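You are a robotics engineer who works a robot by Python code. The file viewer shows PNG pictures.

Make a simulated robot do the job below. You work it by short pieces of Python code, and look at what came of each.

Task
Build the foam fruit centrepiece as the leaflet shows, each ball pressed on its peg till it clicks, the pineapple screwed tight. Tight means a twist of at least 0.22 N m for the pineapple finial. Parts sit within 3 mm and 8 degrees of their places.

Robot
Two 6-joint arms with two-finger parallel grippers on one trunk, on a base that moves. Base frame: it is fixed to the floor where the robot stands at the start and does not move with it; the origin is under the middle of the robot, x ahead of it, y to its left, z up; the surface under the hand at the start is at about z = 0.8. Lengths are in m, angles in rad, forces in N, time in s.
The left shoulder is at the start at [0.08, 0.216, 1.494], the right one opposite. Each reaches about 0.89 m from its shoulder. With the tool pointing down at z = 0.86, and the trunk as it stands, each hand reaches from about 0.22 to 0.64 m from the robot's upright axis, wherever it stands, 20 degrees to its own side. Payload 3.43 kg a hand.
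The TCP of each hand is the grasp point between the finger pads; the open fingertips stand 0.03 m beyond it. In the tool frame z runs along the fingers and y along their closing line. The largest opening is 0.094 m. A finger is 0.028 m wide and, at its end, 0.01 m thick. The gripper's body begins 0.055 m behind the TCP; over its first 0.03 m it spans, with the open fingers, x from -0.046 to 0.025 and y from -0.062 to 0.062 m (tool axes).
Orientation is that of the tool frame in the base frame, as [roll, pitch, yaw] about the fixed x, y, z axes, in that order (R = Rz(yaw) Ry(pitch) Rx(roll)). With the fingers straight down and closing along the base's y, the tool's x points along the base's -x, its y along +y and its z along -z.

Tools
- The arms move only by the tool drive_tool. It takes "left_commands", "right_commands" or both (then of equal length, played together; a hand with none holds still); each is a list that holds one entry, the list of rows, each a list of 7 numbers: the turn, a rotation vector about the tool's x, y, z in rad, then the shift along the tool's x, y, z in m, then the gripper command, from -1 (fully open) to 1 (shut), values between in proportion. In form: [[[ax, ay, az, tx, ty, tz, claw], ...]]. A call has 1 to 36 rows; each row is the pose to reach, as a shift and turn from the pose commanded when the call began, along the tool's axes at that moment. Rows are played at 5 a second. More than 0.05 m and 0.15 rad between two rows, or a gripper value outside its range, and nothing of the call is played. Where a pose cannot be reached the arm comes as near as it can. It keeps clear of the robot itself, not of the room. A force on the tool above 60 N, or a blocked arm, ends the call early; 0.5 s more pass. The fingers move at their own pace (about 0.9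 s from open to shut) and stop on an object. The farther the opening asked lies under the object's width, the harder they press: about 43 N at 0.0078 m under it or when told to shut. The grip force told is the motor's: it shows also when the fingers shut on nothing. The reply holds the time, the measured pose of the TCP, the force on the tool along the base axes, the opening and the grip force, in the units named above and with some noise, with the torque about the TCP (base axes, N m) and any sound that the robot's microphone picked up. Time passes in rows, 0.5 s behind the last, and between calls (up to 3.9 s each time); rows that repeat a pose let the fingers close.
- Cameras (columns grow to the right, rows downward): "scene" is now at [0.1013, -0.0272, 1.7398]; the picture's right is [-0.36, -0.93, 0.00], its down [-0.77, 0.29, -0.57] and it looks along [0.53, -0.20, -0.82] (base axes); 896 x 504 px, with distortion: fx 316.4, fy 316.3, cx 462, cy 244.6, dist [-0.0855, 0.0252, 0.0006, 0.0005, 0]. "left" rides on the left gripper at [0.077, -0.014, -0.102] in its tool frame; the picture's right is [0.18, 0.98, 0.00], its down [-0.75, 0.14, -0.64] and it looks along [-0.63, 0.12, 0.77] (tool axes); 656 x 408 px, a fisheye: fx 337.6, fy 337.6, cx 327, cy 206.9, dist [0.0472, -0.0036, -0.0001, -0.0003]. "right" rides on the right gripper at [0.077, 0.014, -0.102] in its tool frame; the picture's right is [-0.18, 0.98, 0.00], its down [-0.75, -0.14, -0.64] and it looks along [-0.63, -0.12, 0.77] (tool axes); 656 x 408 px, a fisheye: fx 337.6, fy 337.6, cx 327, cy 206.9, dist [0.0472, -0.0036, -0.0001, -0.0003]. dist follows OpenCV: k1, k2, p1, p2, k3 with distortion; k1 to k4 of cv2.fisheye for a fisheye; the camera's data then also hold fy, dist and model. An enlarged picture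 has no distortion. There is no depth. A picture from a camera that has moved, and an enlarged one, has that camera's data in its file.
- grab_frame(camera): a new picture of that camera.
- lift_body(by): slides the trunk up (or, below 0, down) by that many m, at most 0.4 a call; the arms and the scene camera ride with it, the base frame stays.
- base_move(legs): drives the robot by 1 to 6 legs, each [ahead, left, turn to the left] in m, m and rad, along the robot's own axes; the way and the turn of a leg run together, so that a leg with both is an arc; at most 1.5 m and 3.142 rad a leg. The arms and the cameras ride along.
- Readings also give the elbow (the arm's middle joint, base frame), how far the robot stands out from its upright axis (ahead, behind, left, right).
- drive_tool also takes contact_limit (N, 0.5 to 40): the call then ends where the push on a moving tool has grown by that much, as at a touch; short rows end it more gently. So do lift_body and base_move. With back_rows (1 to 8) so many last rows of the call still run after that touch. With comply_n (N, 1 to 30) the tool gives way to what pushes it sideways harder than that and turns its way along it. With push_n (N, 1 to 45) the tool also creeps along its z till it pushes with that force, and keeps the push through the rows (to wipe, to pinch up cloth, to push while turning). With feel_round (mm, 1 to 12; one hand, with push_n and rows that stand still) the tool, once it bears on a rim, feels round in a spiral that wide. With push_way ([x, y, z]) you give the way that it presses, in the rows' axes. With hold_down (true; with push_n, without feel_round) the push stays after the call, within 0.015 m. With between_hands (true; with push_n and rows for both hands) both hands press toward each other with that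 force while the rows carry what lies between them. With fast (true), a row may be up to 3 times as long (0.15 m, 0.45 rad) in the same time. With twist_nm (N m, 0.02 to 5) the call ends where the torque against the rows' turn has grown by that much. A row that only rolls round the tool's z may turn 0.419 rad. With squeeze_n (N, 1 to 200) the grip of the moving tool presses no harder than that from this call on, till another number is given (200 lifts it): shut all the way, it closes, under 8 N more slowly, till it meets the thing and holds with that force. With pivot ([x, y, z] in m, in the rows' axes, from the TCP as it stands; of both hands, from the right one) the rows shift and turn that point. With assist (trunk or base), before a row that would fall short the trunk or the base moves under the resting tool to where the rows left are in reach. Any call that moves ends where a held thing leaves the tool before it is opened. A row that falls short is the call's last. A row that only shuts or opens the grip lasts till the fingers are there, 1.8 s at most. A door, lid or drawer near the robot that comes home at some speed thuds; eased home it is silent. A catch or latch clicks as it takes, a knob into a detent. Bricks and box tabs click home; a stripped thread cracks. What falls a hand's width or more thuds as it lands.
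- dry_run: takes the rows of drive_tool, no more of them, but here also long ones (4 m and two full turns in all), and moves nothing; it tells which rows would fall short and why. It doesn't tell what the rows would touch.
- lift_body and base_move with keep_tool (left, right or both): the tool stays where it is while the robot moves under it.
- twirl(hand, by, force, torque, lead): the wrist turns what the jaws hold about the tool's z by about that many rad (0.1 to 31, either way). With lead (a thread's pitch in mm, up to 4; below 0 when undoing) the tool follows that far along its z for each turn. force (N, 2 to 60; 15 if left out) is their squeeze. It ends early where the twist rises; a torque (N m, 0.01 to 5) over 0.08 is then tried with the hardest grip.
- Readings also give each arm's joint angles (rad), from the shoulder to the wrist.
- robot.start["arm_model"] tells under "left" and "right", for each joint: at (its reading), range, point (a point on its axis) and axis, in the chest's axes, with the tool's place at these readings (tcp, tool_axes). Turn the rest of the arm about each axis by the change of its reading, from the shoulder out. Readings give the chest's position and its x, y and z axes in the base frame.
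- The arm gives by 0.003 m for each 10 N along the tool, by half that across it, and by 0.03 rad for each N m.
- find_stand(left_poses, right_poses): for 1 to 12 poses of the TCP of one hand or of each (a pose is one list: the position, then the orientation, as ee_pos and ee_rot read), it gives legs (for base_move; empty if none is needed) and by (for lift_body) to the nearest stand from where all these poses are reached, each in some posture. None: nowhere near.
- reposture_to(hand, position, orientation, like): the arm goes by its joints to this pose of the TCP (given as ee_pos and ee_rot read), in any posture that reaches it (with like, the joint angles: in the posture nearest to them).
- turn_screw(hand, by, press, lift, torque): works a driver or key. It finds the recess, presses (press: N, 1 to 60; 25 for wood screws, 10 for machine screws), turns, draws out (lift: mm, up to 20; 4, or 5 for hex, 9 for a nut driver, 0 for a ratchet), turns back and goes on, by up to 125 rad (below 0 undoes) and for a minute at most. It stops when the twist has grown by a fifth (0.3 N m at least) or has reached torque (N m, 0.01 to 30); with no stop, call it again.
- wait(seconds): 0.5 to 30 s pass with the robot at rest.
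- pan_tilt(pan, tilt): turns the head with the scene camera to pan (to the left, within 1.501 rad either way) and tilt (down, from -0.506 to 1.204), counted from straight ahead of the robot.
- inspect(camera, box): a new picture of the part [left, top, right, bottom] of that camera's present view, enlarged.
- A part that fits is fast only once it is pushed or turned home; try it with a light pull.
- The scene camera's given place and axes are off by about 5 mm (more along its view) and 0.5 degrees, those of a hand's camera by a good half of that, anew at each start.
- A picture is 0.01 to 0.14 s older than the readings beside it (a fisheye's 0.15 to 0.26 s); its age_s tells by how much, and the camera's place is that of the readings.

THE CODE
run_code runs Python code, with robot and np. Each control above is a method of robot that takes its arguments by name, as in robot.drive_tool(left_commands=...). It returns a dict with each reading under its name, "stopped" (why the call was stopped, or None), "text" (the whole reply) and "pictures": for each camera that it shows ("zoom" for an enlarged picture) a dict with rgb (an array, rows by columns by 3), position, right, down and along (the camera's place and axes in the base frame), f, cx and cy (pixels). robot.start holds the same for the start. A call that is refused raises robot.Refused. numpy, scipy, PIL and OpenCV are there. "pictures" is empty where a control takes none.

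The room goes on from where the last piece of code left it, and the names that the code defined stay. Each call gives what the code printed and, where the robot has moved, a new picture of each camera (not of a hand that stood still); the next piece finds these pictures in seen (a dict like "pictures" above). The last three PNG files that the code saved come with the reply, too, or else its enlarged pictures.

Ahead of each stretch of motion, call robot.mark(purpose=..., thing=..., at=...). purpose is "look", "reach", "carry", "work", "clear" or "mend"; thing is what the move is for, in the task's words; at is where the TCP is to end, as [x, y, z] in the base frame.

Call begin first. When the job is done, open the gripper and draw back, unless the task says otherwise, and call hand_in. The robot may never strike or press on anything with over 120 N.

Request:
begin()

```text
The code runs in /workdir/runs/start0.
clock: 0.0
left_ee_pos: [0.5964, -0.0697, 1.1419]
left_ee_rot: [3.141, -0.001, -3.141]
left_force: [-0.4, -0.2, 0.3]
left_torque: [-0.01, -0.04, -0.03]
left_opening: 0.094
left_grip_force: 0.2
left_joint angles: [-0.504, 0.782, 0.0, 1.175, 0.0, -1.955, 0.506]
left_elbow: [0.3282, 0.0786, 1.2634]
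right_ee_pos: [0.3038, -0.3854, 1.0204]
right_ee_rot: [3.141, 0.001, 3.141]
right_force: [0.3, -0.3, 0.1]
right_torque: [0.05, 0.07, 0.03]
right_opening: 0.094
right_grip_force: 0.0
right_joint angles: [0.653, -0.169, 0.0, 2.157, 0.0, -1.988, -0.653]
right_elbow: [0.0615, -0.2015, 1.1328]
trunk travel left (down, up): [-0.826, 0.014]
robot x, y, heading: [0.002, -0.0018, -0.002]
stands out: [0.648, 0.333, 0.311, 0.448]
chest position: [-0.0007, -0.0011, 1.494]
chest axes: [[1.0, 0.0, -0.0002], [0.0, 1.0, 0.0001], [0.0002, -0.0001, 1.0]]
head pan, tilt: [-0.363, 0.963]
at 0 s; pictures: scene, right, left
```

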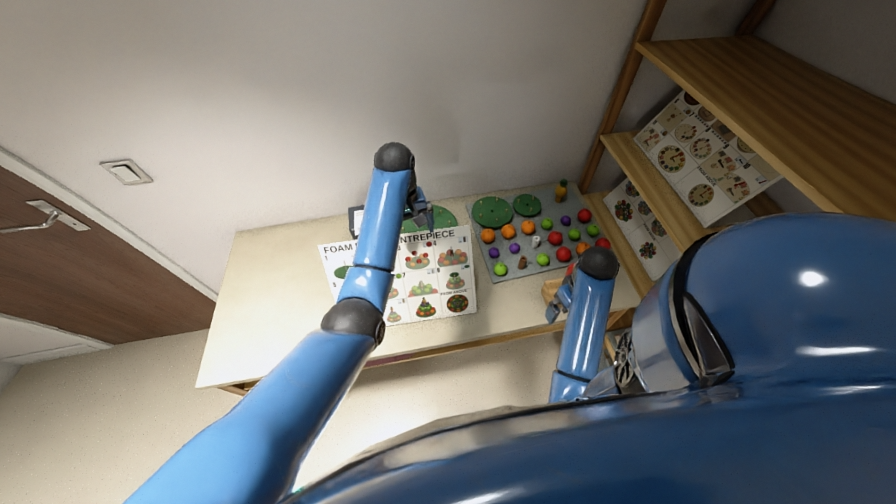

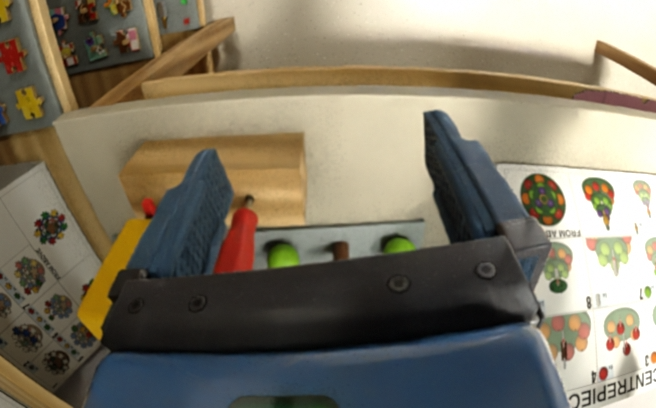

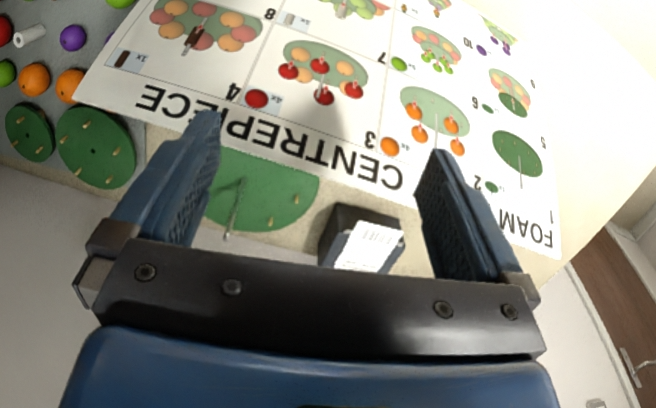

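```python
import json
print(robot.start.keys())
print(json.dumps(robot.start['arm_model'],default=str)[:3000])
for k,v in robot.start['pictures'].items():
    print(k,{a:(b if a!='rgb' else b.shape) for a,b in v.items()})
r=robot.inspect(camera='scene',box=[310,190,490,335])
r2=robot.inspect(camera='scene',box=[455,165,645,310])
print(r['text'])
print({a:(b if a!='rgb' else b.shape) for a,b in r['pictures']['zoom'].items()})
```

```text
dict_keys(['stopped', 'text', 'clock', 'left_ee_pos', 'left_ee_rot', 'left_force', 'left_torque', 'left_opening', 'left_grip_force', 'left_joint angles', 'left_elbow', 'right_ee_pos', 'right_ee_rot', 'right_force', 'right_torque', 'right_opening', 'right_grip_force', 'right_joint angles', 'right_elbow', 'trunk travel left (down, up)', 'robot x, y, heading', 'stands out', 'chest position', 'chest axes', 'head pan, tilt', 'pictures', 'arm_model'])
{"left": {"at": [-0.50527, 0.78138, 0.0, 1.17391, 0.0, -1.95529, 0.50527], "range": [[-1.8675, 1.8675], [-1.15192, 2.16421], [0.0, 0.0], [0.03491, 2.56563], [-2.86234, 2.86234], [-2.00713, 2.00713], [-3.00197, 3.00197]], "point": [[0.0797, 0.2158, 0.1021], [0.0797, 0.2158, 0.0002], [0.1467, 0.1787, -0.077], [0.3261, 0.0795, -0.231], [0.4207, 0.0272, -0.2272], [0.5958, -0.0697, -0.1461], [0.5958, -0.0697, -0.2161]], "axis": [[-0.0002, 0.0001, 1.0], [-0.484, -0.8751, 0.0], [0.0, 0.0, 0.0], [-0.484, -0.8751, 0.0], [-0.8111, 0.4486, -0.3752], [-0.484, -0.8751, 0.0], [-0.0001, 0.0001, 1.0]], "slides": [false, false, false, false, false, false, false], "tcp": [0.5959, -0.0697, -0.3511], "tool_axes": [[-1.0, -0.0001, -0.0001], [-0.0001, 1.0, -0.0001], [0.0001, -0.0001, -1.0]]}, "right": {"at": [0.65223, -0.16877, 0.0, 2.15723, -0.00017, -1.9881, -0.6531], "range": [[-1.8675, 1.8675], [-1.15192, 2.16421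], [0.0, 0.0], [0.03491, 2.56563], [-2.86234, 2.86234], [-2.00713, 2.00713], [-3.00197, 3.00197]], "point": [[0.0797, -0.2155, 0.1021], [0.0797, -0.2155, 0.0002], [0.0652, -0.2044, -0.1069], [0.0604, -0.2007, -0.3633], [0.1461, -0.2662, -0.3559], [0.303, -0.386, -0.2683], [0.303, -0.386, -0.3383]], "axis": [[0.0002, -0.0001, -1.0], [-0.6069, -0.7948, -0.0001], [0.0, 0.0, 0.0], [-0.6069, -0.7948, -0.0001], [0.7264, -0.5548, 0.4057], [-0.607, -0.7947, 0.0002], [0.0003, -0.0004, -1.0]], "slides": [false, false, false, false, false, false, false], "tcp": [0.303, -0.3861, -0.4733], "tool_axes": [[-1.0, -0.0008, -0.0003], [-0.0008, 1.0, -0.0004], [0.0003, -0.0004, -1.0]]}}
scene {'position': array([ 0.1013, -0.0272,  1.7398]), 'right': array([-0.3557, -0.9346,  0.    ]), 'down': array([-0.7675,  0.2921, -0.5707]), 'along': array([ 0.5334, -0.203 , -0.8212]), 'f': 316.4, 'cx': 462.0, 'cy': 244.6, 'fy': 316.3, 'dist': array([-0.0855,  0.0252,  0.0006,  0.0005,  0.    ]), 'model': 'radial', 'age_s': 0.043, 'rgb': (504, 896, 3)}
right {'position': array([ 0.2258, -0.3704,  1.121 ]), 'right': array([ 1.845e-01,  9.829e-01, -2.000e-04]), 'down': array([ 0.7536, -0.1412,  0.642 ]), 'along': array([ 0.6309, -0.1186, -0.7667]), 'f': 337.6, 'cx': 327.0, 'cy': 206.9, 'fy': 337.6, 'dist': array([ 0.0472, -0.0036, -0.0001, -0.0003]), 'model': 'fisheye', 'age_s': 0.184, 'rgb': (408, 656, 3)}
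left {'position': array([ 0.5168, -0.0856,  1.2438]), 'right': array([-0.1851,  0.9827,  0.0012]), 'down': array([0.7532, 0.1411, 0.6425]), 'along': array([ 0.6312,  0.1199, -0.7663]), 'f': 337.6, 'cx': 327.0, 'cy': 206.9, 'fy': 337.6, 'dist': array([ 0.0472, -0.0036, -0.0001, -0.0003]), 'model': 'fisheye', 'age_s': 0.211, 'rgb': (408, 656, 3)}
3.40 times; it has an f, cx and cy of its own
{'position': array([ 0.1013, -0.0272,  1.7398]), 'right': array([-0.3557, -0.9346,  0.    ]), 'down': array([-0.7675,  0.2921, -0.5707]), 'along': array([ 0.5334, -0.203 , -0.8212]), 'f': 1076.6, 'cx': 665.4, 'cy': 190.1, 'age_s': 0.043, 'rgb': (506, 896, 3)}
at 0 s; pictures: 002_zoom.png, 003_zoom.png
```

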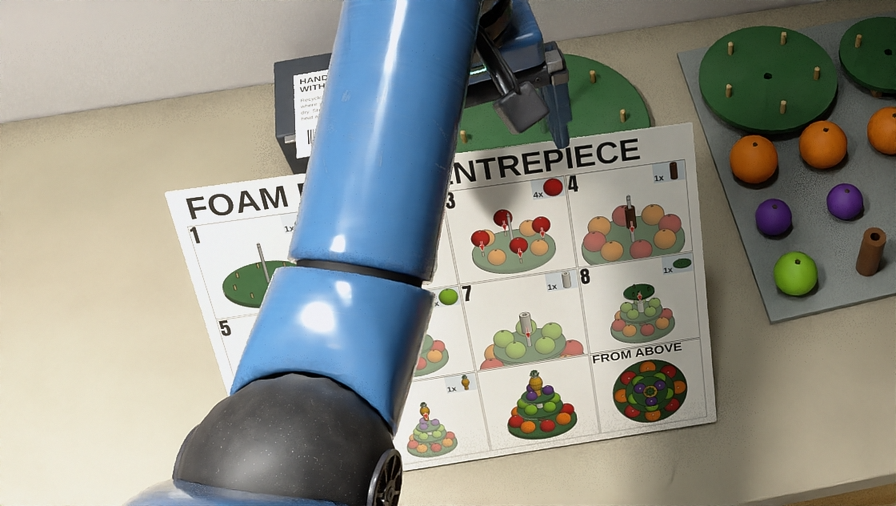

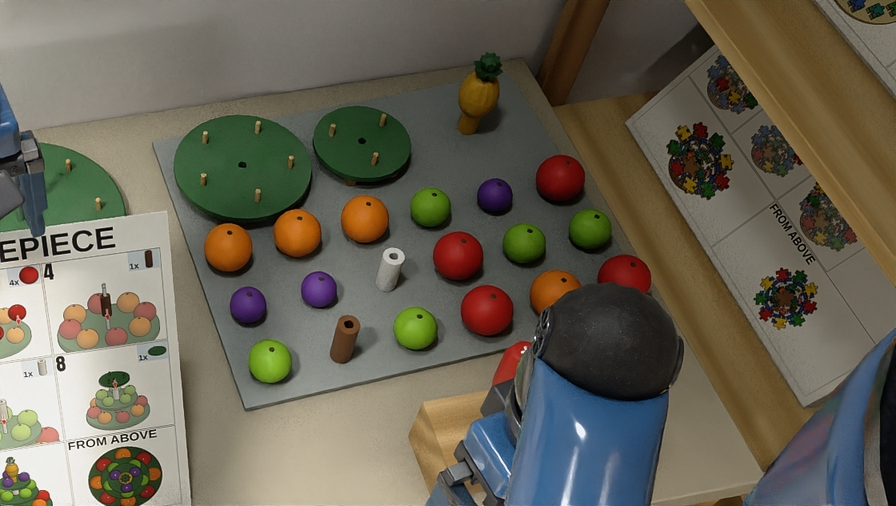

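```python
from PIL import Image
import cv2
def save(p,name,rot=0,sc=1):
    im=p['rgb'] if isinstance(p,dict) else p
    im=np.rot90(im,rot)
    im=Image.fromarray(np.ascontiguousarray(im).astype('uint8'))
    if sc!=1: im=im.resize((int(im.width*sc),int(im.height*sc)),Image.LANCZOS)
    im.save(name)
def zoom(cam,box,name=None,rot=0,sc=1):
    p=robot.inspect(camera=cam,box=[int(b) for b in box])['pictures']['zoom']
    if name: save(p,name,rot,sc)
    return p
a=zoom('left',[330,0,570,200],'a.png',2)
b=zoom('left',[80,0,380,170],'b.png',2)
c=zoom('scene',[390,235,480,325],'c.png',0,1.5)
```

```text
at 0 s; pictures: a.png, b.png, c.png
```

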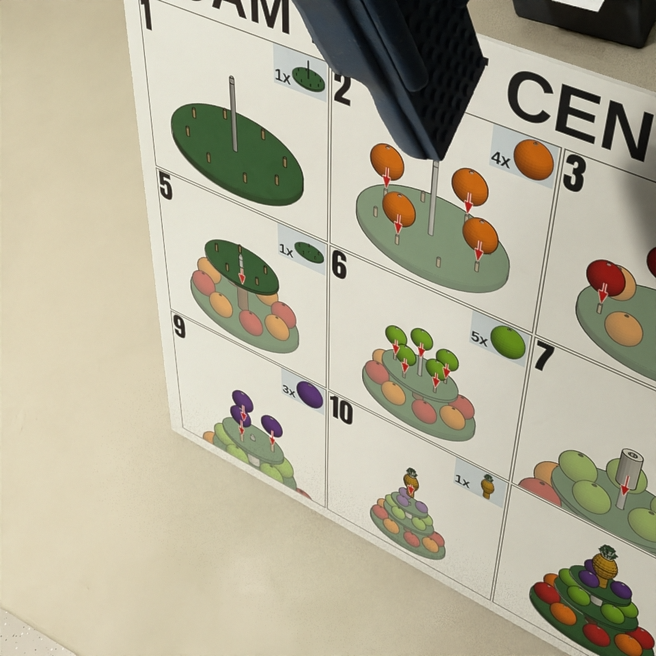

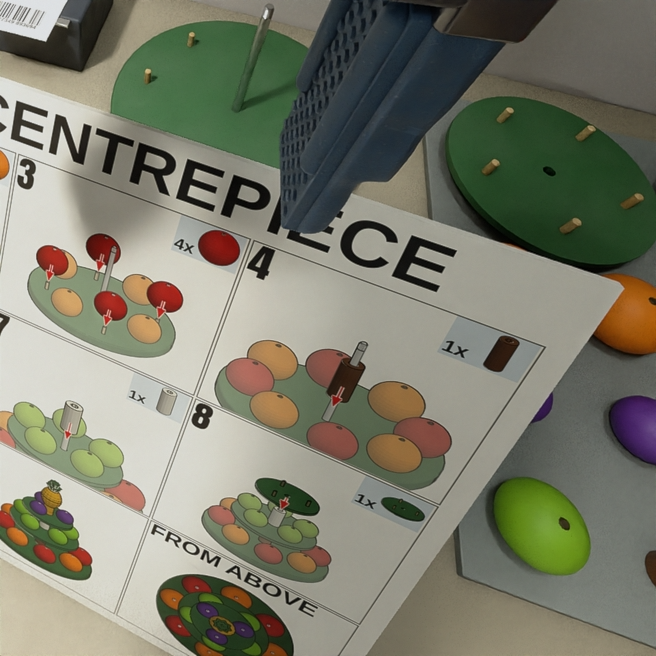

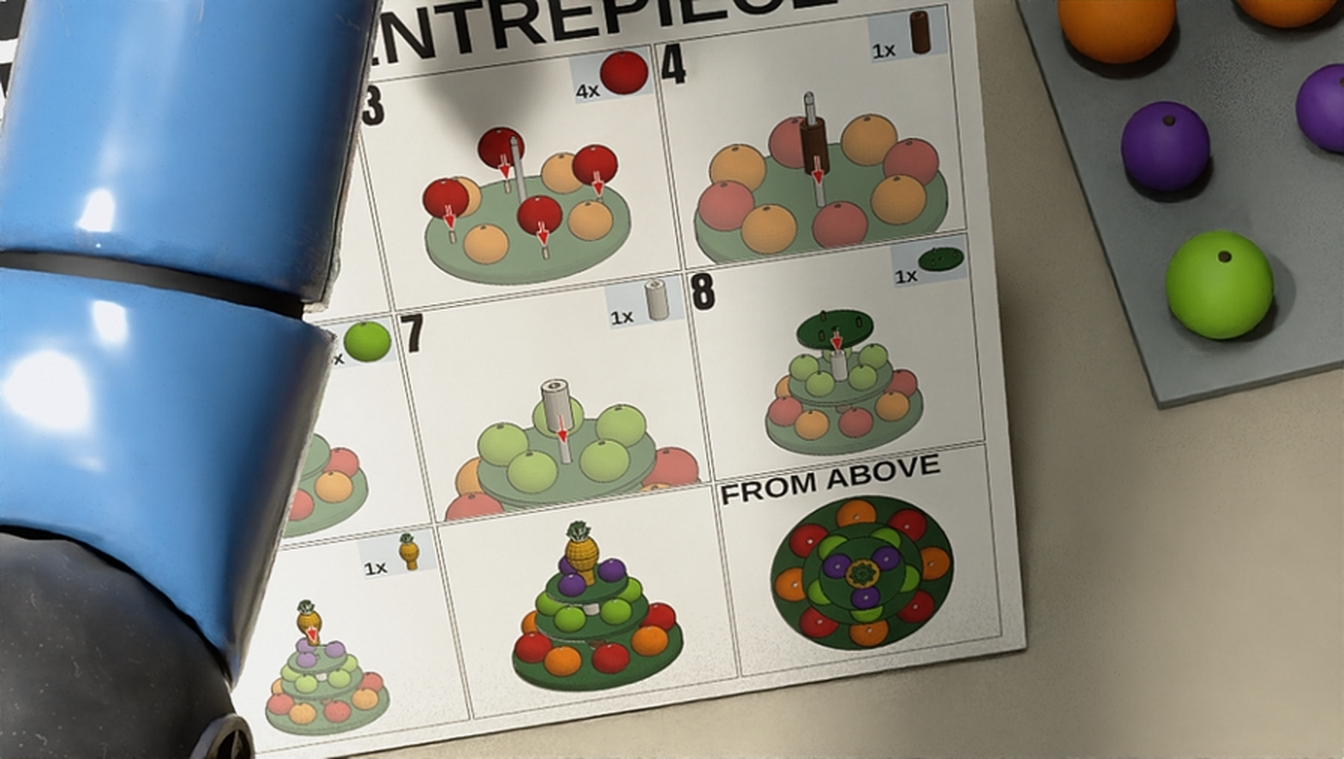

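```python
from scipy.spatial.transform import Rotation as Rot
from scipy.optimize import least_squares
np.set_printoptions(precision=4,suppress=True,linewidth=160)
def ray(p,u,v):
    f=p['f'];fy=p.get('fy',f)
    if 'dist' in p and p.get('dist') is not None:
        K=np.array([[f,0,p['cx']],[0,fy,p['cy']],[0,0,1.]])
        pt=np.array([[[u,v]]],float)
        if p['model']=='fisheye':
            x,y=cv2.fisheye.undistortPoints(pt,K,np.array(p['dist'],float))[0,0]
        else:
            x,y=cv2.undistortPointsIter(pt,K,np.array(p['dist'],float),None,None,(3,50,1e-9))[0,0]
    else:
        x=(u-p['cx'])/f;y=(v-p['cy'])/fy
    d=x*np.array(p['right'])+y*np.array(p['down'])+np.array(p['along'])
    return np.array(p['position'],float),d/np.linalg.norm(d)
def proj(p,X):
    X=np.atleast_2d(np.array(X,float))-np.array(p['position'])
    c=np.stack([X@np.array(p['right']),X@np.array(p['down']),X@np.array(p['along'])],1)
    f=p['f'];fy=p.get('fy',f)
    if 'dist' in p and p.get('dist') is not None:
        K=np.array([[f,0,p['cx']],[0,fy,p['cy']],[0,0,1.]])
        if p['model']=='fisheye':
            o=cv2.fisheye.projectPoints(c[None],np.zeros(3),np.zeros(3),K,np.array(p['dist'],float))[0][0]
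        else:
            o=cv2.projectPoints(c,np.zeros(3),np.zeros(3),K,np.array(p['dist'],float))[0][:,0]
    else:
        o=np.stack([c[:,0]/c[:,2]*f+p['cx'],c[:,1]/c[:,2]*fy+p['cy']],1)
    return o if len(o)>1 else o[0]
def onz(p,u,v,z):
    o,d=ray(p,u,v);return o+d*(z-o[2])/d[2]
def tri(*obs):
    A=np.zeros((3,3));b=np.zeros(3);rs=[]
    for p,u,v in obs:
        o,d=ray(p,u,v);M=np.eye(3)-np.outer(d,d);A+=M;b+=M@o;rs.append((o,M))
    X=np.linalg.solve(A,b)
    return X,[round(float(np.linalg.norm(M@(X-o))),4) for o,M in rs]
S0=robot.start['pictures']
L1=zoom('left',[180,130,340,260],'a.png',0,1.5)
L2=zoom('left',[0,70,150,210],'b.png',0,1.5)
R1=zoom('right',[60,120,450,350],'c.png',0,1.5)
for p in (L1,L2,R1): print({a:(b if a!='rgb' else b.shape) for a,b in p.items()})
```

```text
{'position': array([ 0.5168, -0.0856,  1.2438]), 'right': array([-0.1851,  0.9827,  0.0012]), 'down': array([0.7532, 0.1411, 0.6425]), 'along': array([ 0.6312,  0.1199, -0.7663]), 'f': 1292.5, 'cx': 605.0, 'cy': 377.8, 'age_s': 0.211, 'rgb': (656, 656, 3)}
{'position': array([ 0.5168, -0.0856,  1.2438]), 'right': array([-0.1851,  0.9827,  0.0012]), 'down': array([0.7532, 0.1411, 0.6425]), 'along': array([ 0.6312,  0.1199, -0.7663]), 'f': 740.1, 'cx': 1077.4, 'cy': 548.6, 'age_s': 0.211, 'rgb': (656, 656, 3)}
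{'position': array([ 0.2258, -0.3704,  1.121 ]), 'right': array([ 0.1845,  0.9829, -0.0002]), 'down': array([ 0.7536, -0.1412,  0.642 ]), 'along': array([ 0.6309, -0.1186, -0.7667]), 'f': 455.0, 'cx': 473.5, 'cy': 274.6, 'age_s': 0.184, 'rgb': (656, 656, 3)}
at 0 s; pictures: a.png, b.png, c.png
```

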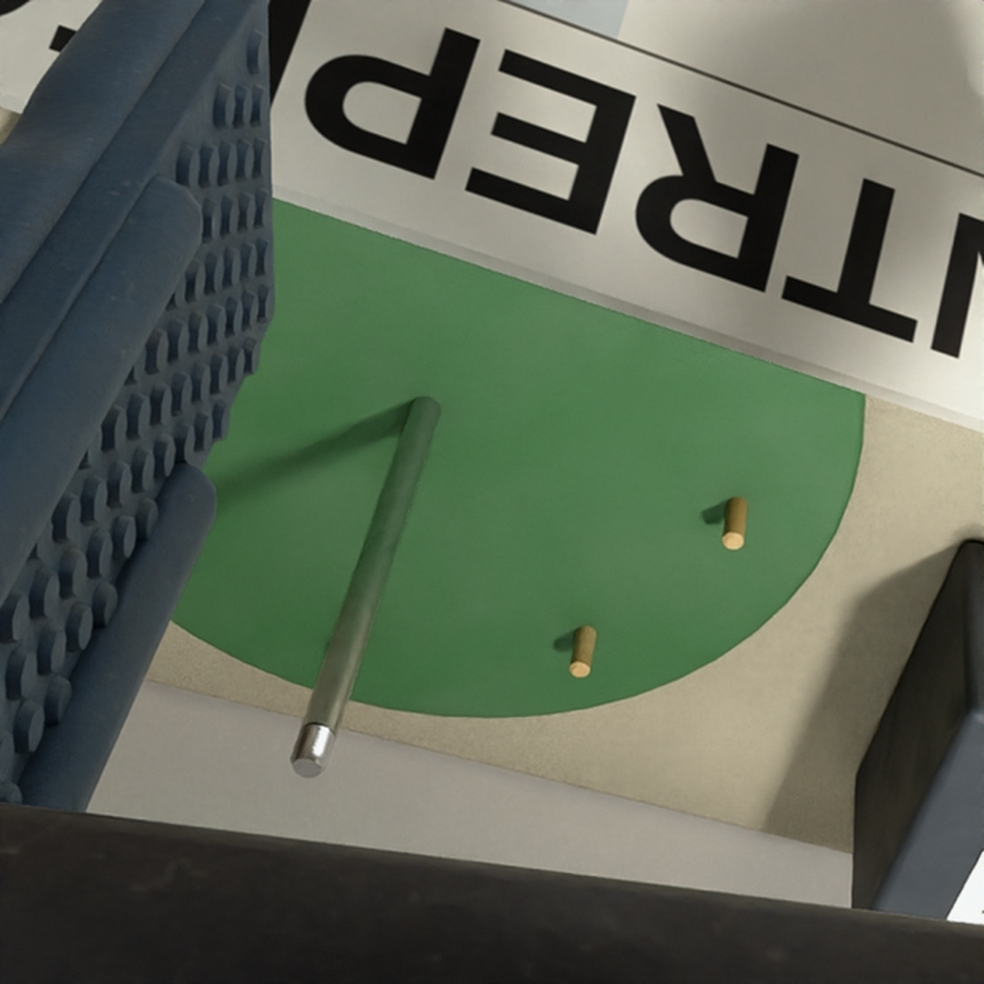

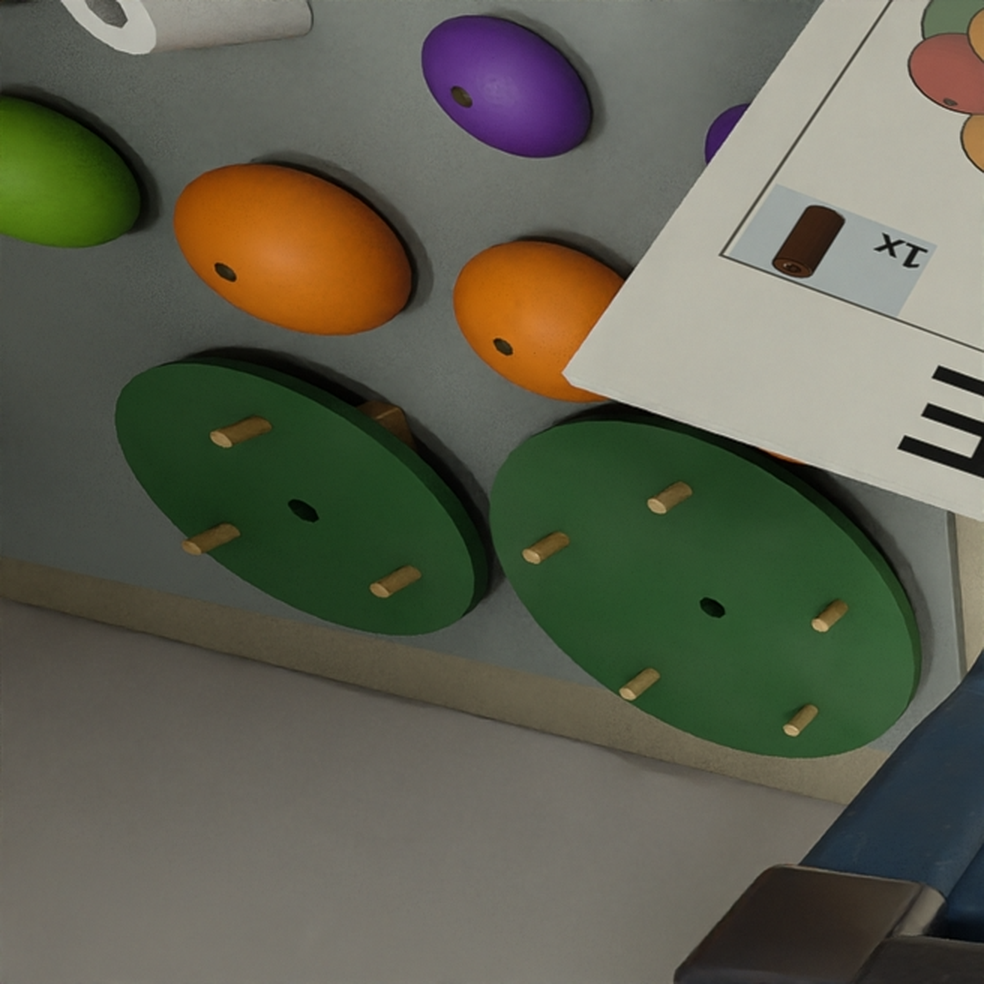

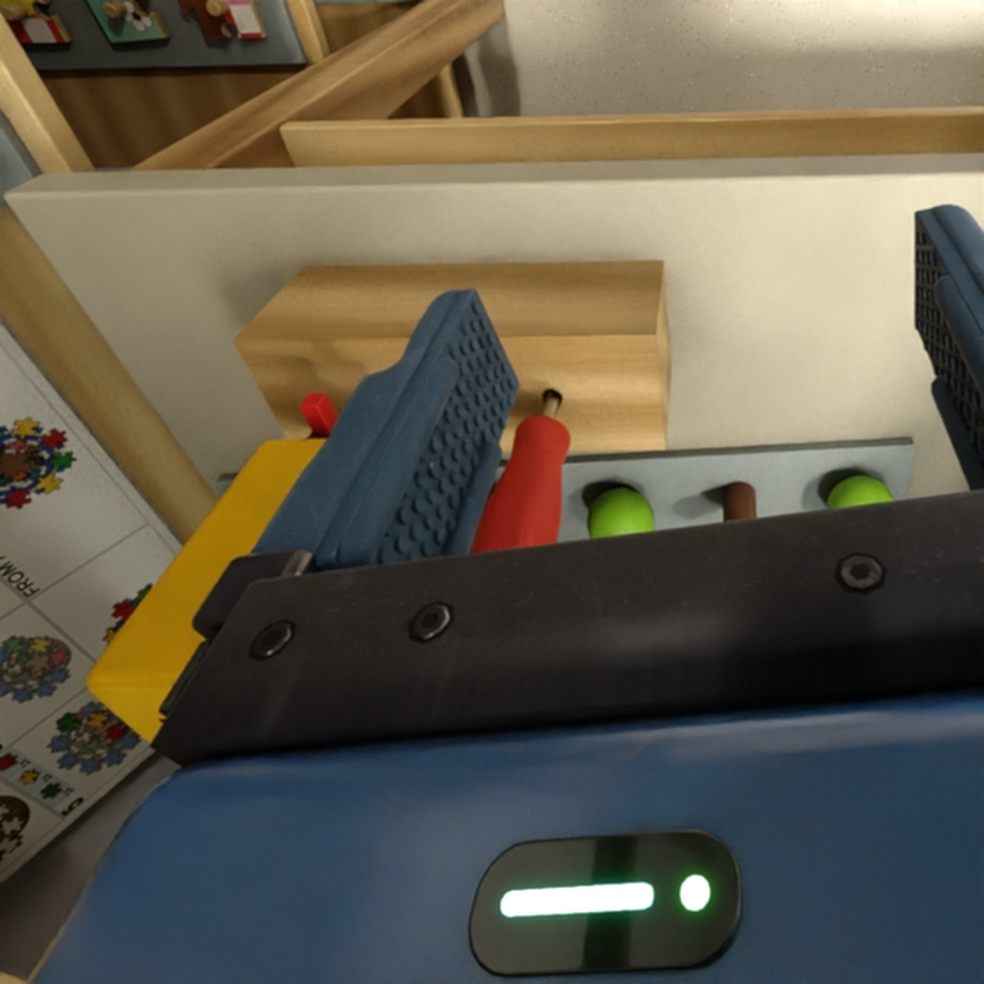

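```python
Z1=r['pictures']['zoom'];Z2=r2['pictures']['zoom']
k=1/1.5
print('mid hole',tri((Z2,242,165),(L2,712*k,607*k)))
print('top hole',tri((Z2,361,141),(L2,303*k,510*k)))
print('orange2 dot',tri((Z2,302,218),(L2,502*k,346*k)))
print('orange3 dot',tri((Z2,370,205),(L2,225*k,271*k)))
print('purple2 dot',tri((Z2,323,278),(L2,461*k,96*k)))
print('leaflet TR',tri((Z2,167,211),(L2,563*k,375*k)))
for a_,b_ in [((205,133),(794,728)),((258,123),(628,693)),((291,157),(532,555)),((258,191),(657,505)),((203,175),(821,625))]:
    print('mid peg top',tri((Z2,*a_),(L2,b_[0]*k,b_[1]*k)))
for a_,b_ in [((332,125),(379,590)),((384,116),(191,546)),((375,155),(221,438))]:
    print('top peg top',tri((Z2,*a_),(L2,b_[0]*k,b_[1]*k)))
print('mat corner',tri((Z2,246,409),(R1,913*k,439*k)))
print('leaflet BR',onz(Z1,716,422,0.8),'TL')
print('rod base @0.81',onz(L1,425*k,408*k,0.81), onz(L1,425*k,408*k,0.80))
print('pegs',onz(L1,736*k,506*k,0.81),onz(L1,585*k,634*k,0.81))
print('base pegs scene',onz(Z2,70,171,0.81),onz(Z2,99,209,0.81),onz(Z1,463,142,0.81))
print('table back edge',onz(Z2,100,128,0.8),onz(Z2,520,60,0.8),'front',onz(Z2,760,485,0.8))
print('leaflet TL',tri((Z1,166,191),(S0['left'],560,258)))
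print('block',onz(R1,663*k,261*k,0.8),onz(R1,301*k,266*k,0.8), tri((Z2,422,403),(R1,667*k,450*k)))
```

```text
mid hole (array([ 0.8136, -0.4209,  0.8165]), [0.0062, 0.0062])
top hole (array([ 0.7926, -0.5605,  0.8232]), [0.0059, 0.0059])
orange2 dot (array([ 0.7039, -0.4419,  0.838 ]), [0.0047, 0.0047])
orange3 dot (array([ 0.6914, -0.5159,  0.8431]), [0.0055, 0.0055])
purple2 dot (array([ 0.6308, -0.4332,  0.825 ]), [0.0031, 0.0031])
leaflet TR (array([ 0.6055, -0.2425,  1.0546]), [0.004, 0.004])
mid peg top (array([ 0.8603, -0.3928,  0.833 ]), [0.0063, 0.0063])
mid peg top (array([ 0.8496, -0.4541,  0.8374]), [0.0066, 0.0066])
mid peg top (array([ 0.7896, -0.4689,  0.835 ]), [0.0054, 0.0054])
mid peg top (array([ 0.7613, -0.4166,  0.8299]), [0.0052, 0.0052])
mid peg top (array([ 0.806 , -0.369 ,  0.8287]), [0.0059, 0.0059])
top peg top (array([ 0.8135, -0.5308,  0.8401]), [0.0058, 0.0058])
top peg top (array([ 0.8064, -0.5941,  0.8387]), [0.0062, 0.0062])
top peg top (array([ 0.7568, -0.5568,  0.8384]), [0.0058, 0.0058])
mat corner (array([ 0.5245, -0.2991,  0.8098]), [0.0016, 0.0016])
leaflet BR [ 0.4511 -0.2104  0.8   ] TL
rod base @0.81 [ 0.8428 -0.1577  0.81  ] [ 0.8503 -0.1594  0.8   ]
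pegs [ 0.861  -0.0699  0.81  ] [ 0.9179 -0.1081  0.81  ]
base pegs scene [ 0.8722 -0.2348  0.81  ] [ 0.8085 -0.2471  0.81  ] [ 0.8428 -0.0743  0.81  ]
table back edge [ 0.9311 -0.2916  0.8   ] [ 0.8526 -0.8193  0.8   ] front [ 0.2816 -0.721   0.8   ]
leaflet TL (array([0.6752, 0.1613, 1.0702]), [0.004, 0.004])
block [ 0.3853 -0.4253  0.8   ] [ 0.3534 -0.6111  0.8   ] (array([ 0.4406, -0.4302,  0.8818]), [0.0021, 0.0021])
at 0 s; pictures: none, as the robot has not moved
```

```python
print('front edge R1',onz(R1,8*k,195*k,0.8),onz(R1,500*k,187*k,0.8),onz(R1,980*k,174*k,0.8))
print('front edge scene',onz(S0['scene'],196,387,0.8),onz(S0['scene'],400,355,0.8),onz(S0['scene'],236,231,0.8))
print('back edge L1',onz(L1,150*k,680*k,0.8),onz(L1,850*k,851*k,0.8),' L2',onz(L2,0,598*k,0.8),onz(L2,840*k,803*k,0.8))
pts=np.array([onz(L1,u*k,v*k,0.812) for u,v in [(864,400),(855,490),(800,580),(700,670),(600,707),(480,717),(350,702),(250,668),(175,622)]])
def fitc(P):
    A=np.c_[2*P[:,:2],np.ones(len(P))];s=np.linalg.lstsq(A,(P[:,:2]**2).sum(1),rcond=None)[0];return s[:2],np.sqrt(s[2]+s[:2]@s[:2])
print('plate',fitc(pts))
o,d=ray(L1,307*k,765*k);c=onz(L1,425*k,408*k,0.812);t=(c[:2]-o[:2])@d[:2]/(d[:2]@d[:2]);print('rod top',o+t*d,c)
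dn=[np.pi,0,np.pi]
for poses in ([[0.93,-0.11,0.84]+dn,[0.79,-0.72,0.87]+dn,[0.56,-0.35,0.83]+dn,[0.843,-0.158,1.05]+dn],[[0.93,-0.11,0.84]+dn]):
    print(robot.find_stand(right_poses=poses)['text'])
a=zoom('scene',[180,300,420,440],'a.png')
b=zoom('scene',[500,280,680,400],'b.png')
c=zoom('right',[0,0,656,150],'c.png',0,1.5)
```

```text
front edge R1 [ 0.2925 -0.7293  0.8   ] [ 0.3327 -0.4934  0.8   ] [ 0.3688 -0.267   0.8   ]
front edge scene [0.5173 0.6381 0.8   ] [0.4069 0.0518 0.8   ] [1.0855 0.5398 0.8   ]
back edge L1 [ 0.9717 -0.2413  0.8   ] [ 1.0101 -0.012   0.8   ]  L2 [ 0.8864 -0.7473  0.8   ] [ 0.9426 -0.4103  0.8   ]
plate (array([ 0.8407, -0.1566]), np.float64(0.11831639254563935))
rod top [ 0.8412 -0.1577  0.9467] [ 0.8413 -0.1574  0.812 ]
legs: None
by: None
legs: [[0.225, 0.0, 0.0], [0.0, 0.0, 1.047]]
by: -0.2
at 0 s; pictures: scene, a.png, b.png, c.png
```

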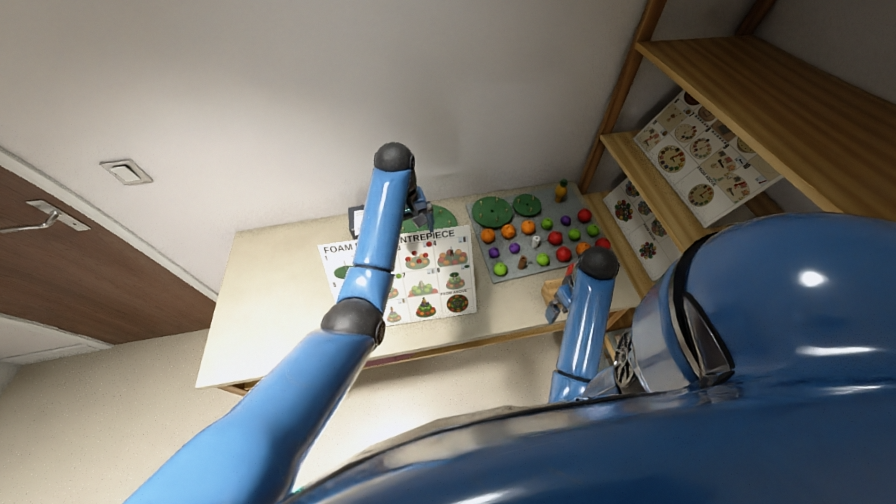

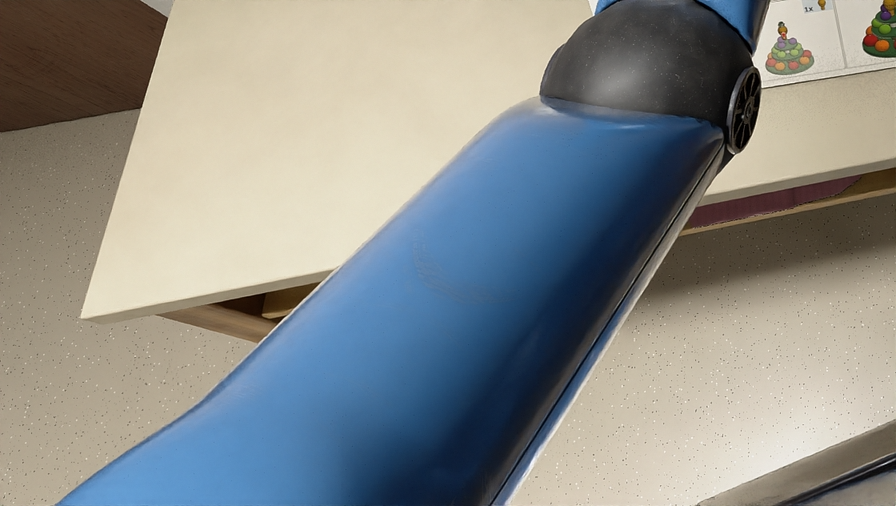

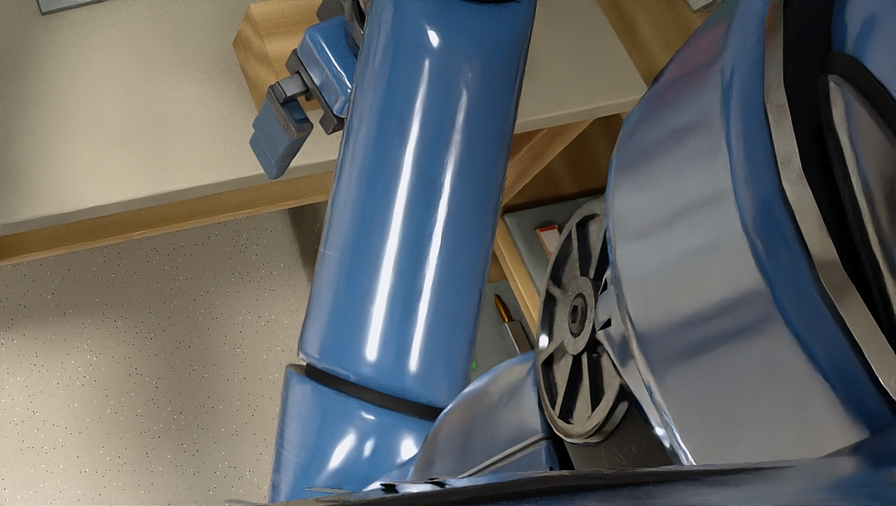

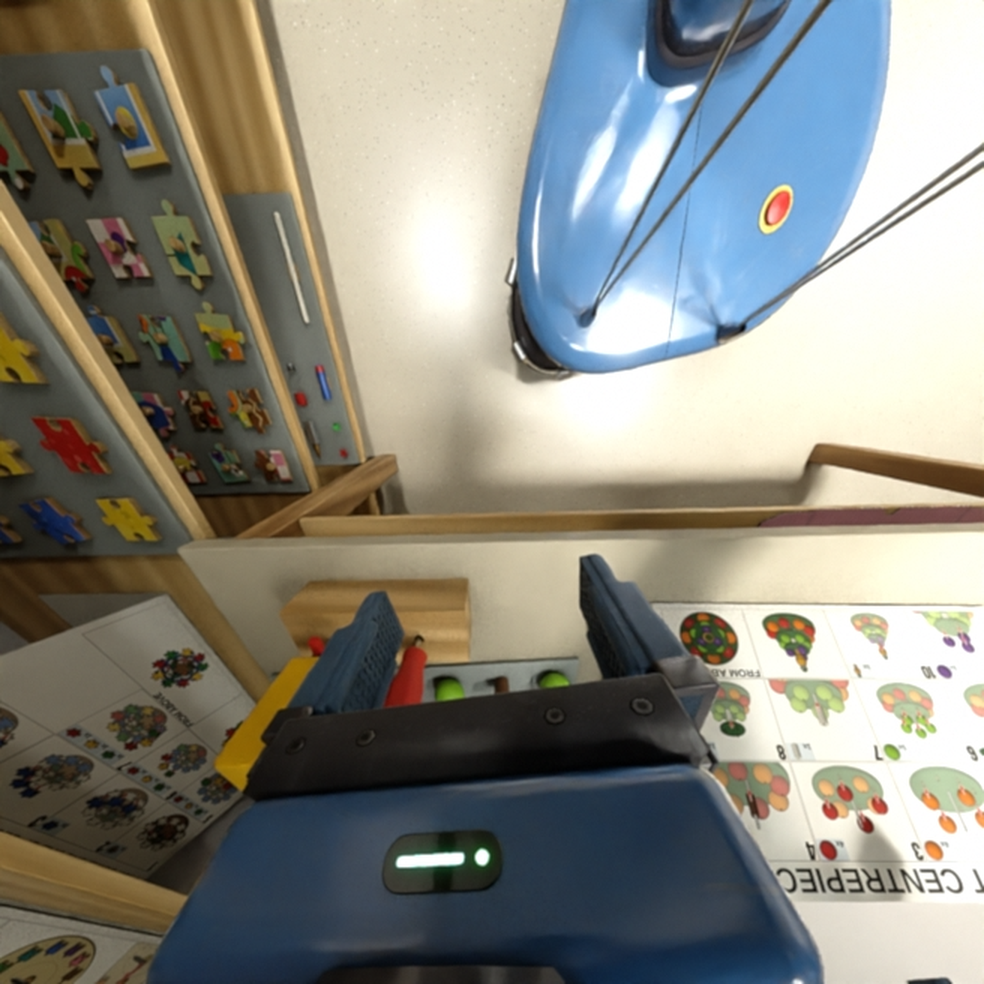

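```python
RW=c
LW=zoom('left',[0,0,656,150],'a.png',0,1.5)
LW2=zoom('left',[280,170,480,300],'b.png',2,1.5)
for p in (RW,LW): print({a:(b if a!='rgb' else b.shape) for a,b in p.items()})
for z in (0.1,0.2,0.3):
    print(z,[onz(RW,u*k,v*k,z)[:2] for u,v in [(520,250),(530,330),(580,370),(660,362),(740,335),(830,240),(885,80),(590,315),(735,330),(690,80),(650,40)]])
print('legs',onz(RW,390*k,470*k,0),onz(RW,812*k,455*k,0))
print('shelf edge',onz(RW,370*k,455*k,0.1),onz(RW,270*k,0,0.1))
```

```text
{'position': array([ 0.2258, -0.3704,  1.121 ]), 'right': array([ 0.1845,  0.9829, -0.0002]), 'down': array([ 0.7536, -0.1412,  0.642 ]), 'along': array([ 0.6309, -0.1186, -0.7667]), 'f': 200.6, 'cx': 325.8, 'cy': 430.0, 'age_s': 0.184, 'rgb': (656, 656, 3)}
{'position': array([ 0.5168, -0.0856,  1.2438]), 'right': array([-0.1851,  0.9827,  0.0012]), 'down': array([0.7532, 0.1411, 0.6425]), 'along': array([ 0.6312,  0.1199, -0.7663]), 'f': 200.6, 'cx': 325.8, 'cy': 430.0, 'age_s': 0.211, 'rgb': (656, 656, 3)}
0.1 [array([ 0.0106, -0.2632]), array([ 0.1316, -0.2539]), array([ 0.2244, -0.1375]), array([0.246, 0.057]), array([0.2319, 0.2356]), array([0.1168, 0.3722]), array([-0.0543,  0.3755]), array([ 0.1332, -0.1155]), array([0.2208, 0.2212]), array([-0.1162,  0.0458]), array([-0.1639, -0.0269])]
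0.2 [array([ 0.0317, -0.2737]), array([ 0.1409, -0.2653]), array([ 0.2245, -0.1604]), array([0.2441, 0.0151]), array([0.2313, 0.1763]), array([0.1275, 0.2995]), array([-0.0269,  0.3025]), array([ 0.1422, -0.1405]), array([0.2213, 0.1633]), array([-0.0827,  0.0051]), array([-0.1258, -0.0606])]
0.3 [array([ 0.0528, -0.2842]), array([ 0.1501, -0.2767]), array([ 0.2247, -0.1832]), array([ 0.2421, -0.0267]), array([0.2307, 0.1169]), array([0.1381, 0.2267]), array([0.0006, 0.2294]), array([ 0.1513, -0.1655]), array([0.2218, 0.1053]), array([-0.0492, -0.0357]), array([-0.0876, -0.0942])]
legs [ 0.3557 -0.7233  0.    ] [0.5636 0.6113 0.    ]
shelf edge [ 0.2975 -0.7338  0.1   ] [-0.3072 -0.6231  0.1   ]
at 0 s; pictures: a.png, b.png
```

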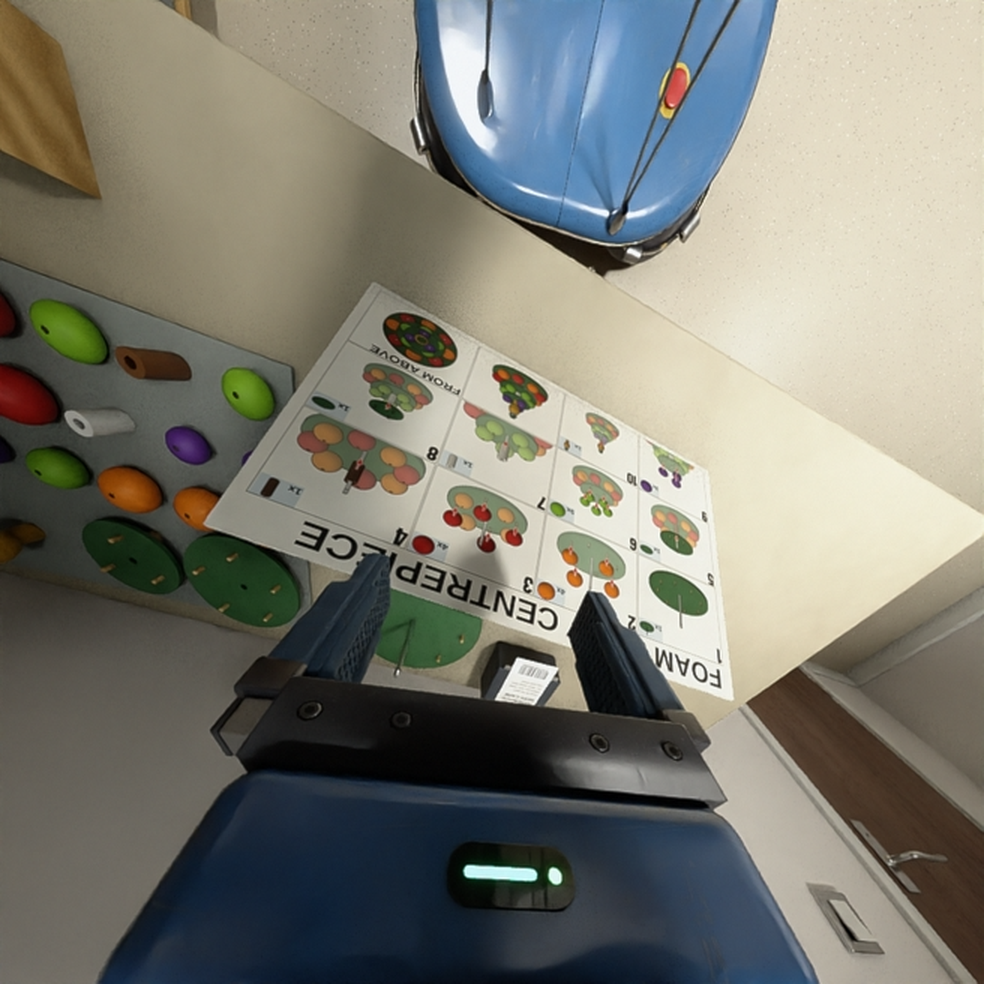

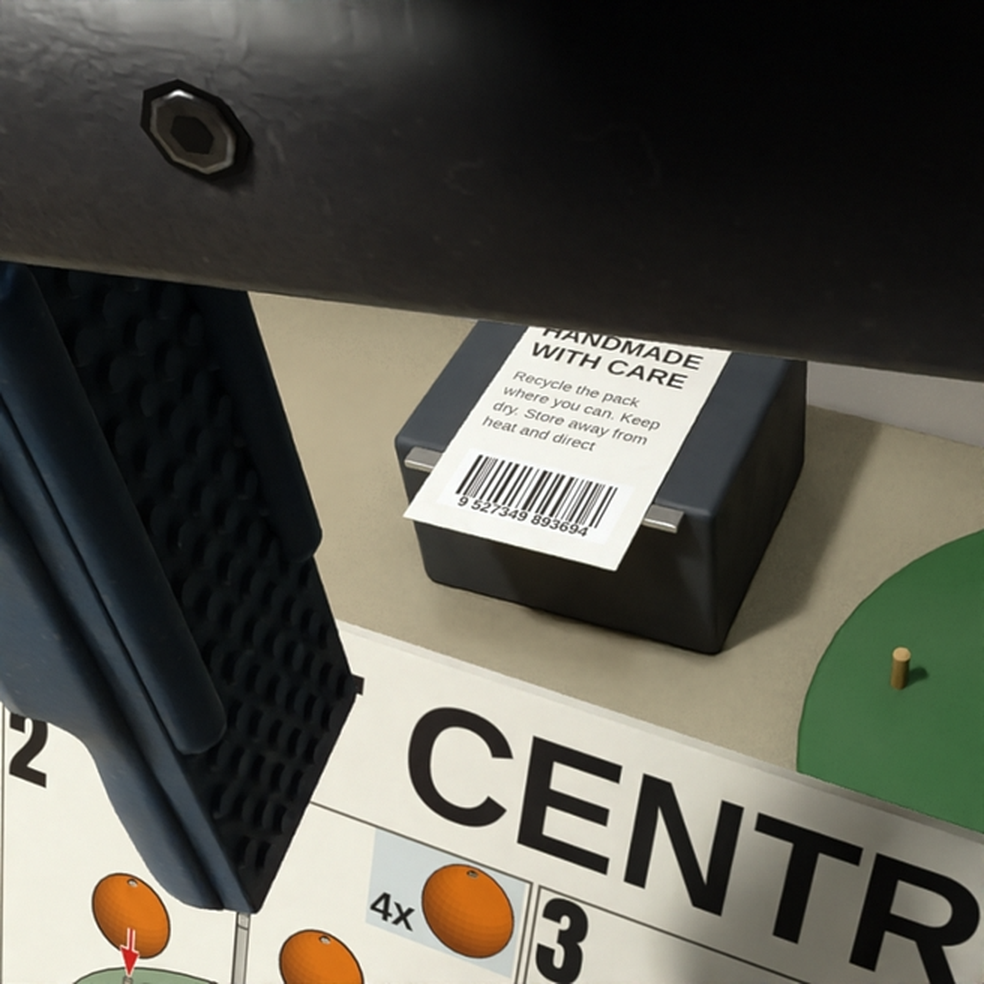

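```python
print('anchors',tri((RW,590*k,315*k),(LW,487*k,100*k)),tri((RW,735*k,330*k),(LW,618*k,218*k)),'estop',tri((RW,776*k,209*k),(LW,677*k,88*k)))
RW2=zoom('right',[0,0,656,12],'a.png',0,1.5)
LW2=zoom('left',[0,0,656,12],'b.png',0,1.5)
for p in (RW2,LW2): print({a:(b if a!='rgb' else b.shape) for a,b in p.items()})
for poses in ([[0.84,-0.16,0.84]+dn],[[0.84,-0.16,0.84]+dn,[0.6,-0.6,0.84]+dn],[[0.93,-0.16,0.84]+dn,[0.6,-0.6,0.84]+dn],[[1.0,-0.16,0.84]+dn],[[1.1,-0.16,0.84]+dn],[[0.84,-0.16,1.05]+dn,[0.79,-0.72,0.87]+dn]):
    print([p[:3] for p in poses],robot.find_stand(right_poses=poses)['text'].replace('\n',' '))
```

```text
anchors (array([ 0.148 , -0.1574,  0.2697]), [0.0008, 0.0008]) (array([0.2225, 0.1091, 0.2921]), [0.001, 0.001]) estop (array([0.0794, 0.1496, 0.2641]), [0.0033, 0.0033])
{'position': array([ 0.2258, -0.3704,  1.121 ]), 'right': array([ 0.1845,  0.9829, -0.0002]), 'down': array([ 0.7536, -0.1412,  0.642 ]), 'along': array([ 0.6309, -0.1186, -0.7667]), 'f': 200.6, 'cx': 325.8, 'cy': 430.0, 'age_s': 0.184, 'rgb': (656, 656, 3)}
{'position': array([ 0.5168, -0.0856,  1.2438]), 'right': array([-0.1851,  0.9827,  0.0012]), 'down': array([0.7532, 0.1411, 0.6425]), 'along': array([ 0.6312,  0.1199, -0.7663]), 'f': 200.6, 'cx': 325.8, 'cy': 430.0, 'age_s': 0.211, 'rgb': (656, 656, 3)}
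[[0.84, -0.16, 0.84]] legs: [[0.225, 0.0, 0.0], [0.0, 0.0, 0.262]] by: -0.2
[[0.84, -0.16, 0.84], [0.6, -0.6, 0.84]] legs: [[0.225, 0.0, 0.0], [0.0, 0.0, 0.262]] by: -0.2
[[0.93, -0.16, 0.84], [0.6, -0.6, 0.84]] legs: [[0.225, -0.075, 0.0], [0.0, 0.0, 0.524]] by: -0.2
[[1.0, -0.16, 0.84]] legs: [[0.225, 0.0, 0.0], [0.0, 0.0, 0.524]] by: -0.3
[[1.1, -0.16, 0.84]] legs: None by: None
[[0.84, -0.16, 1.05], [0.79, -0.72, 0.87]] legs: [[0.225, -0.3, 0.0]] by: -0.2
at 0 s; pictures: scene, a.png, b.png
```

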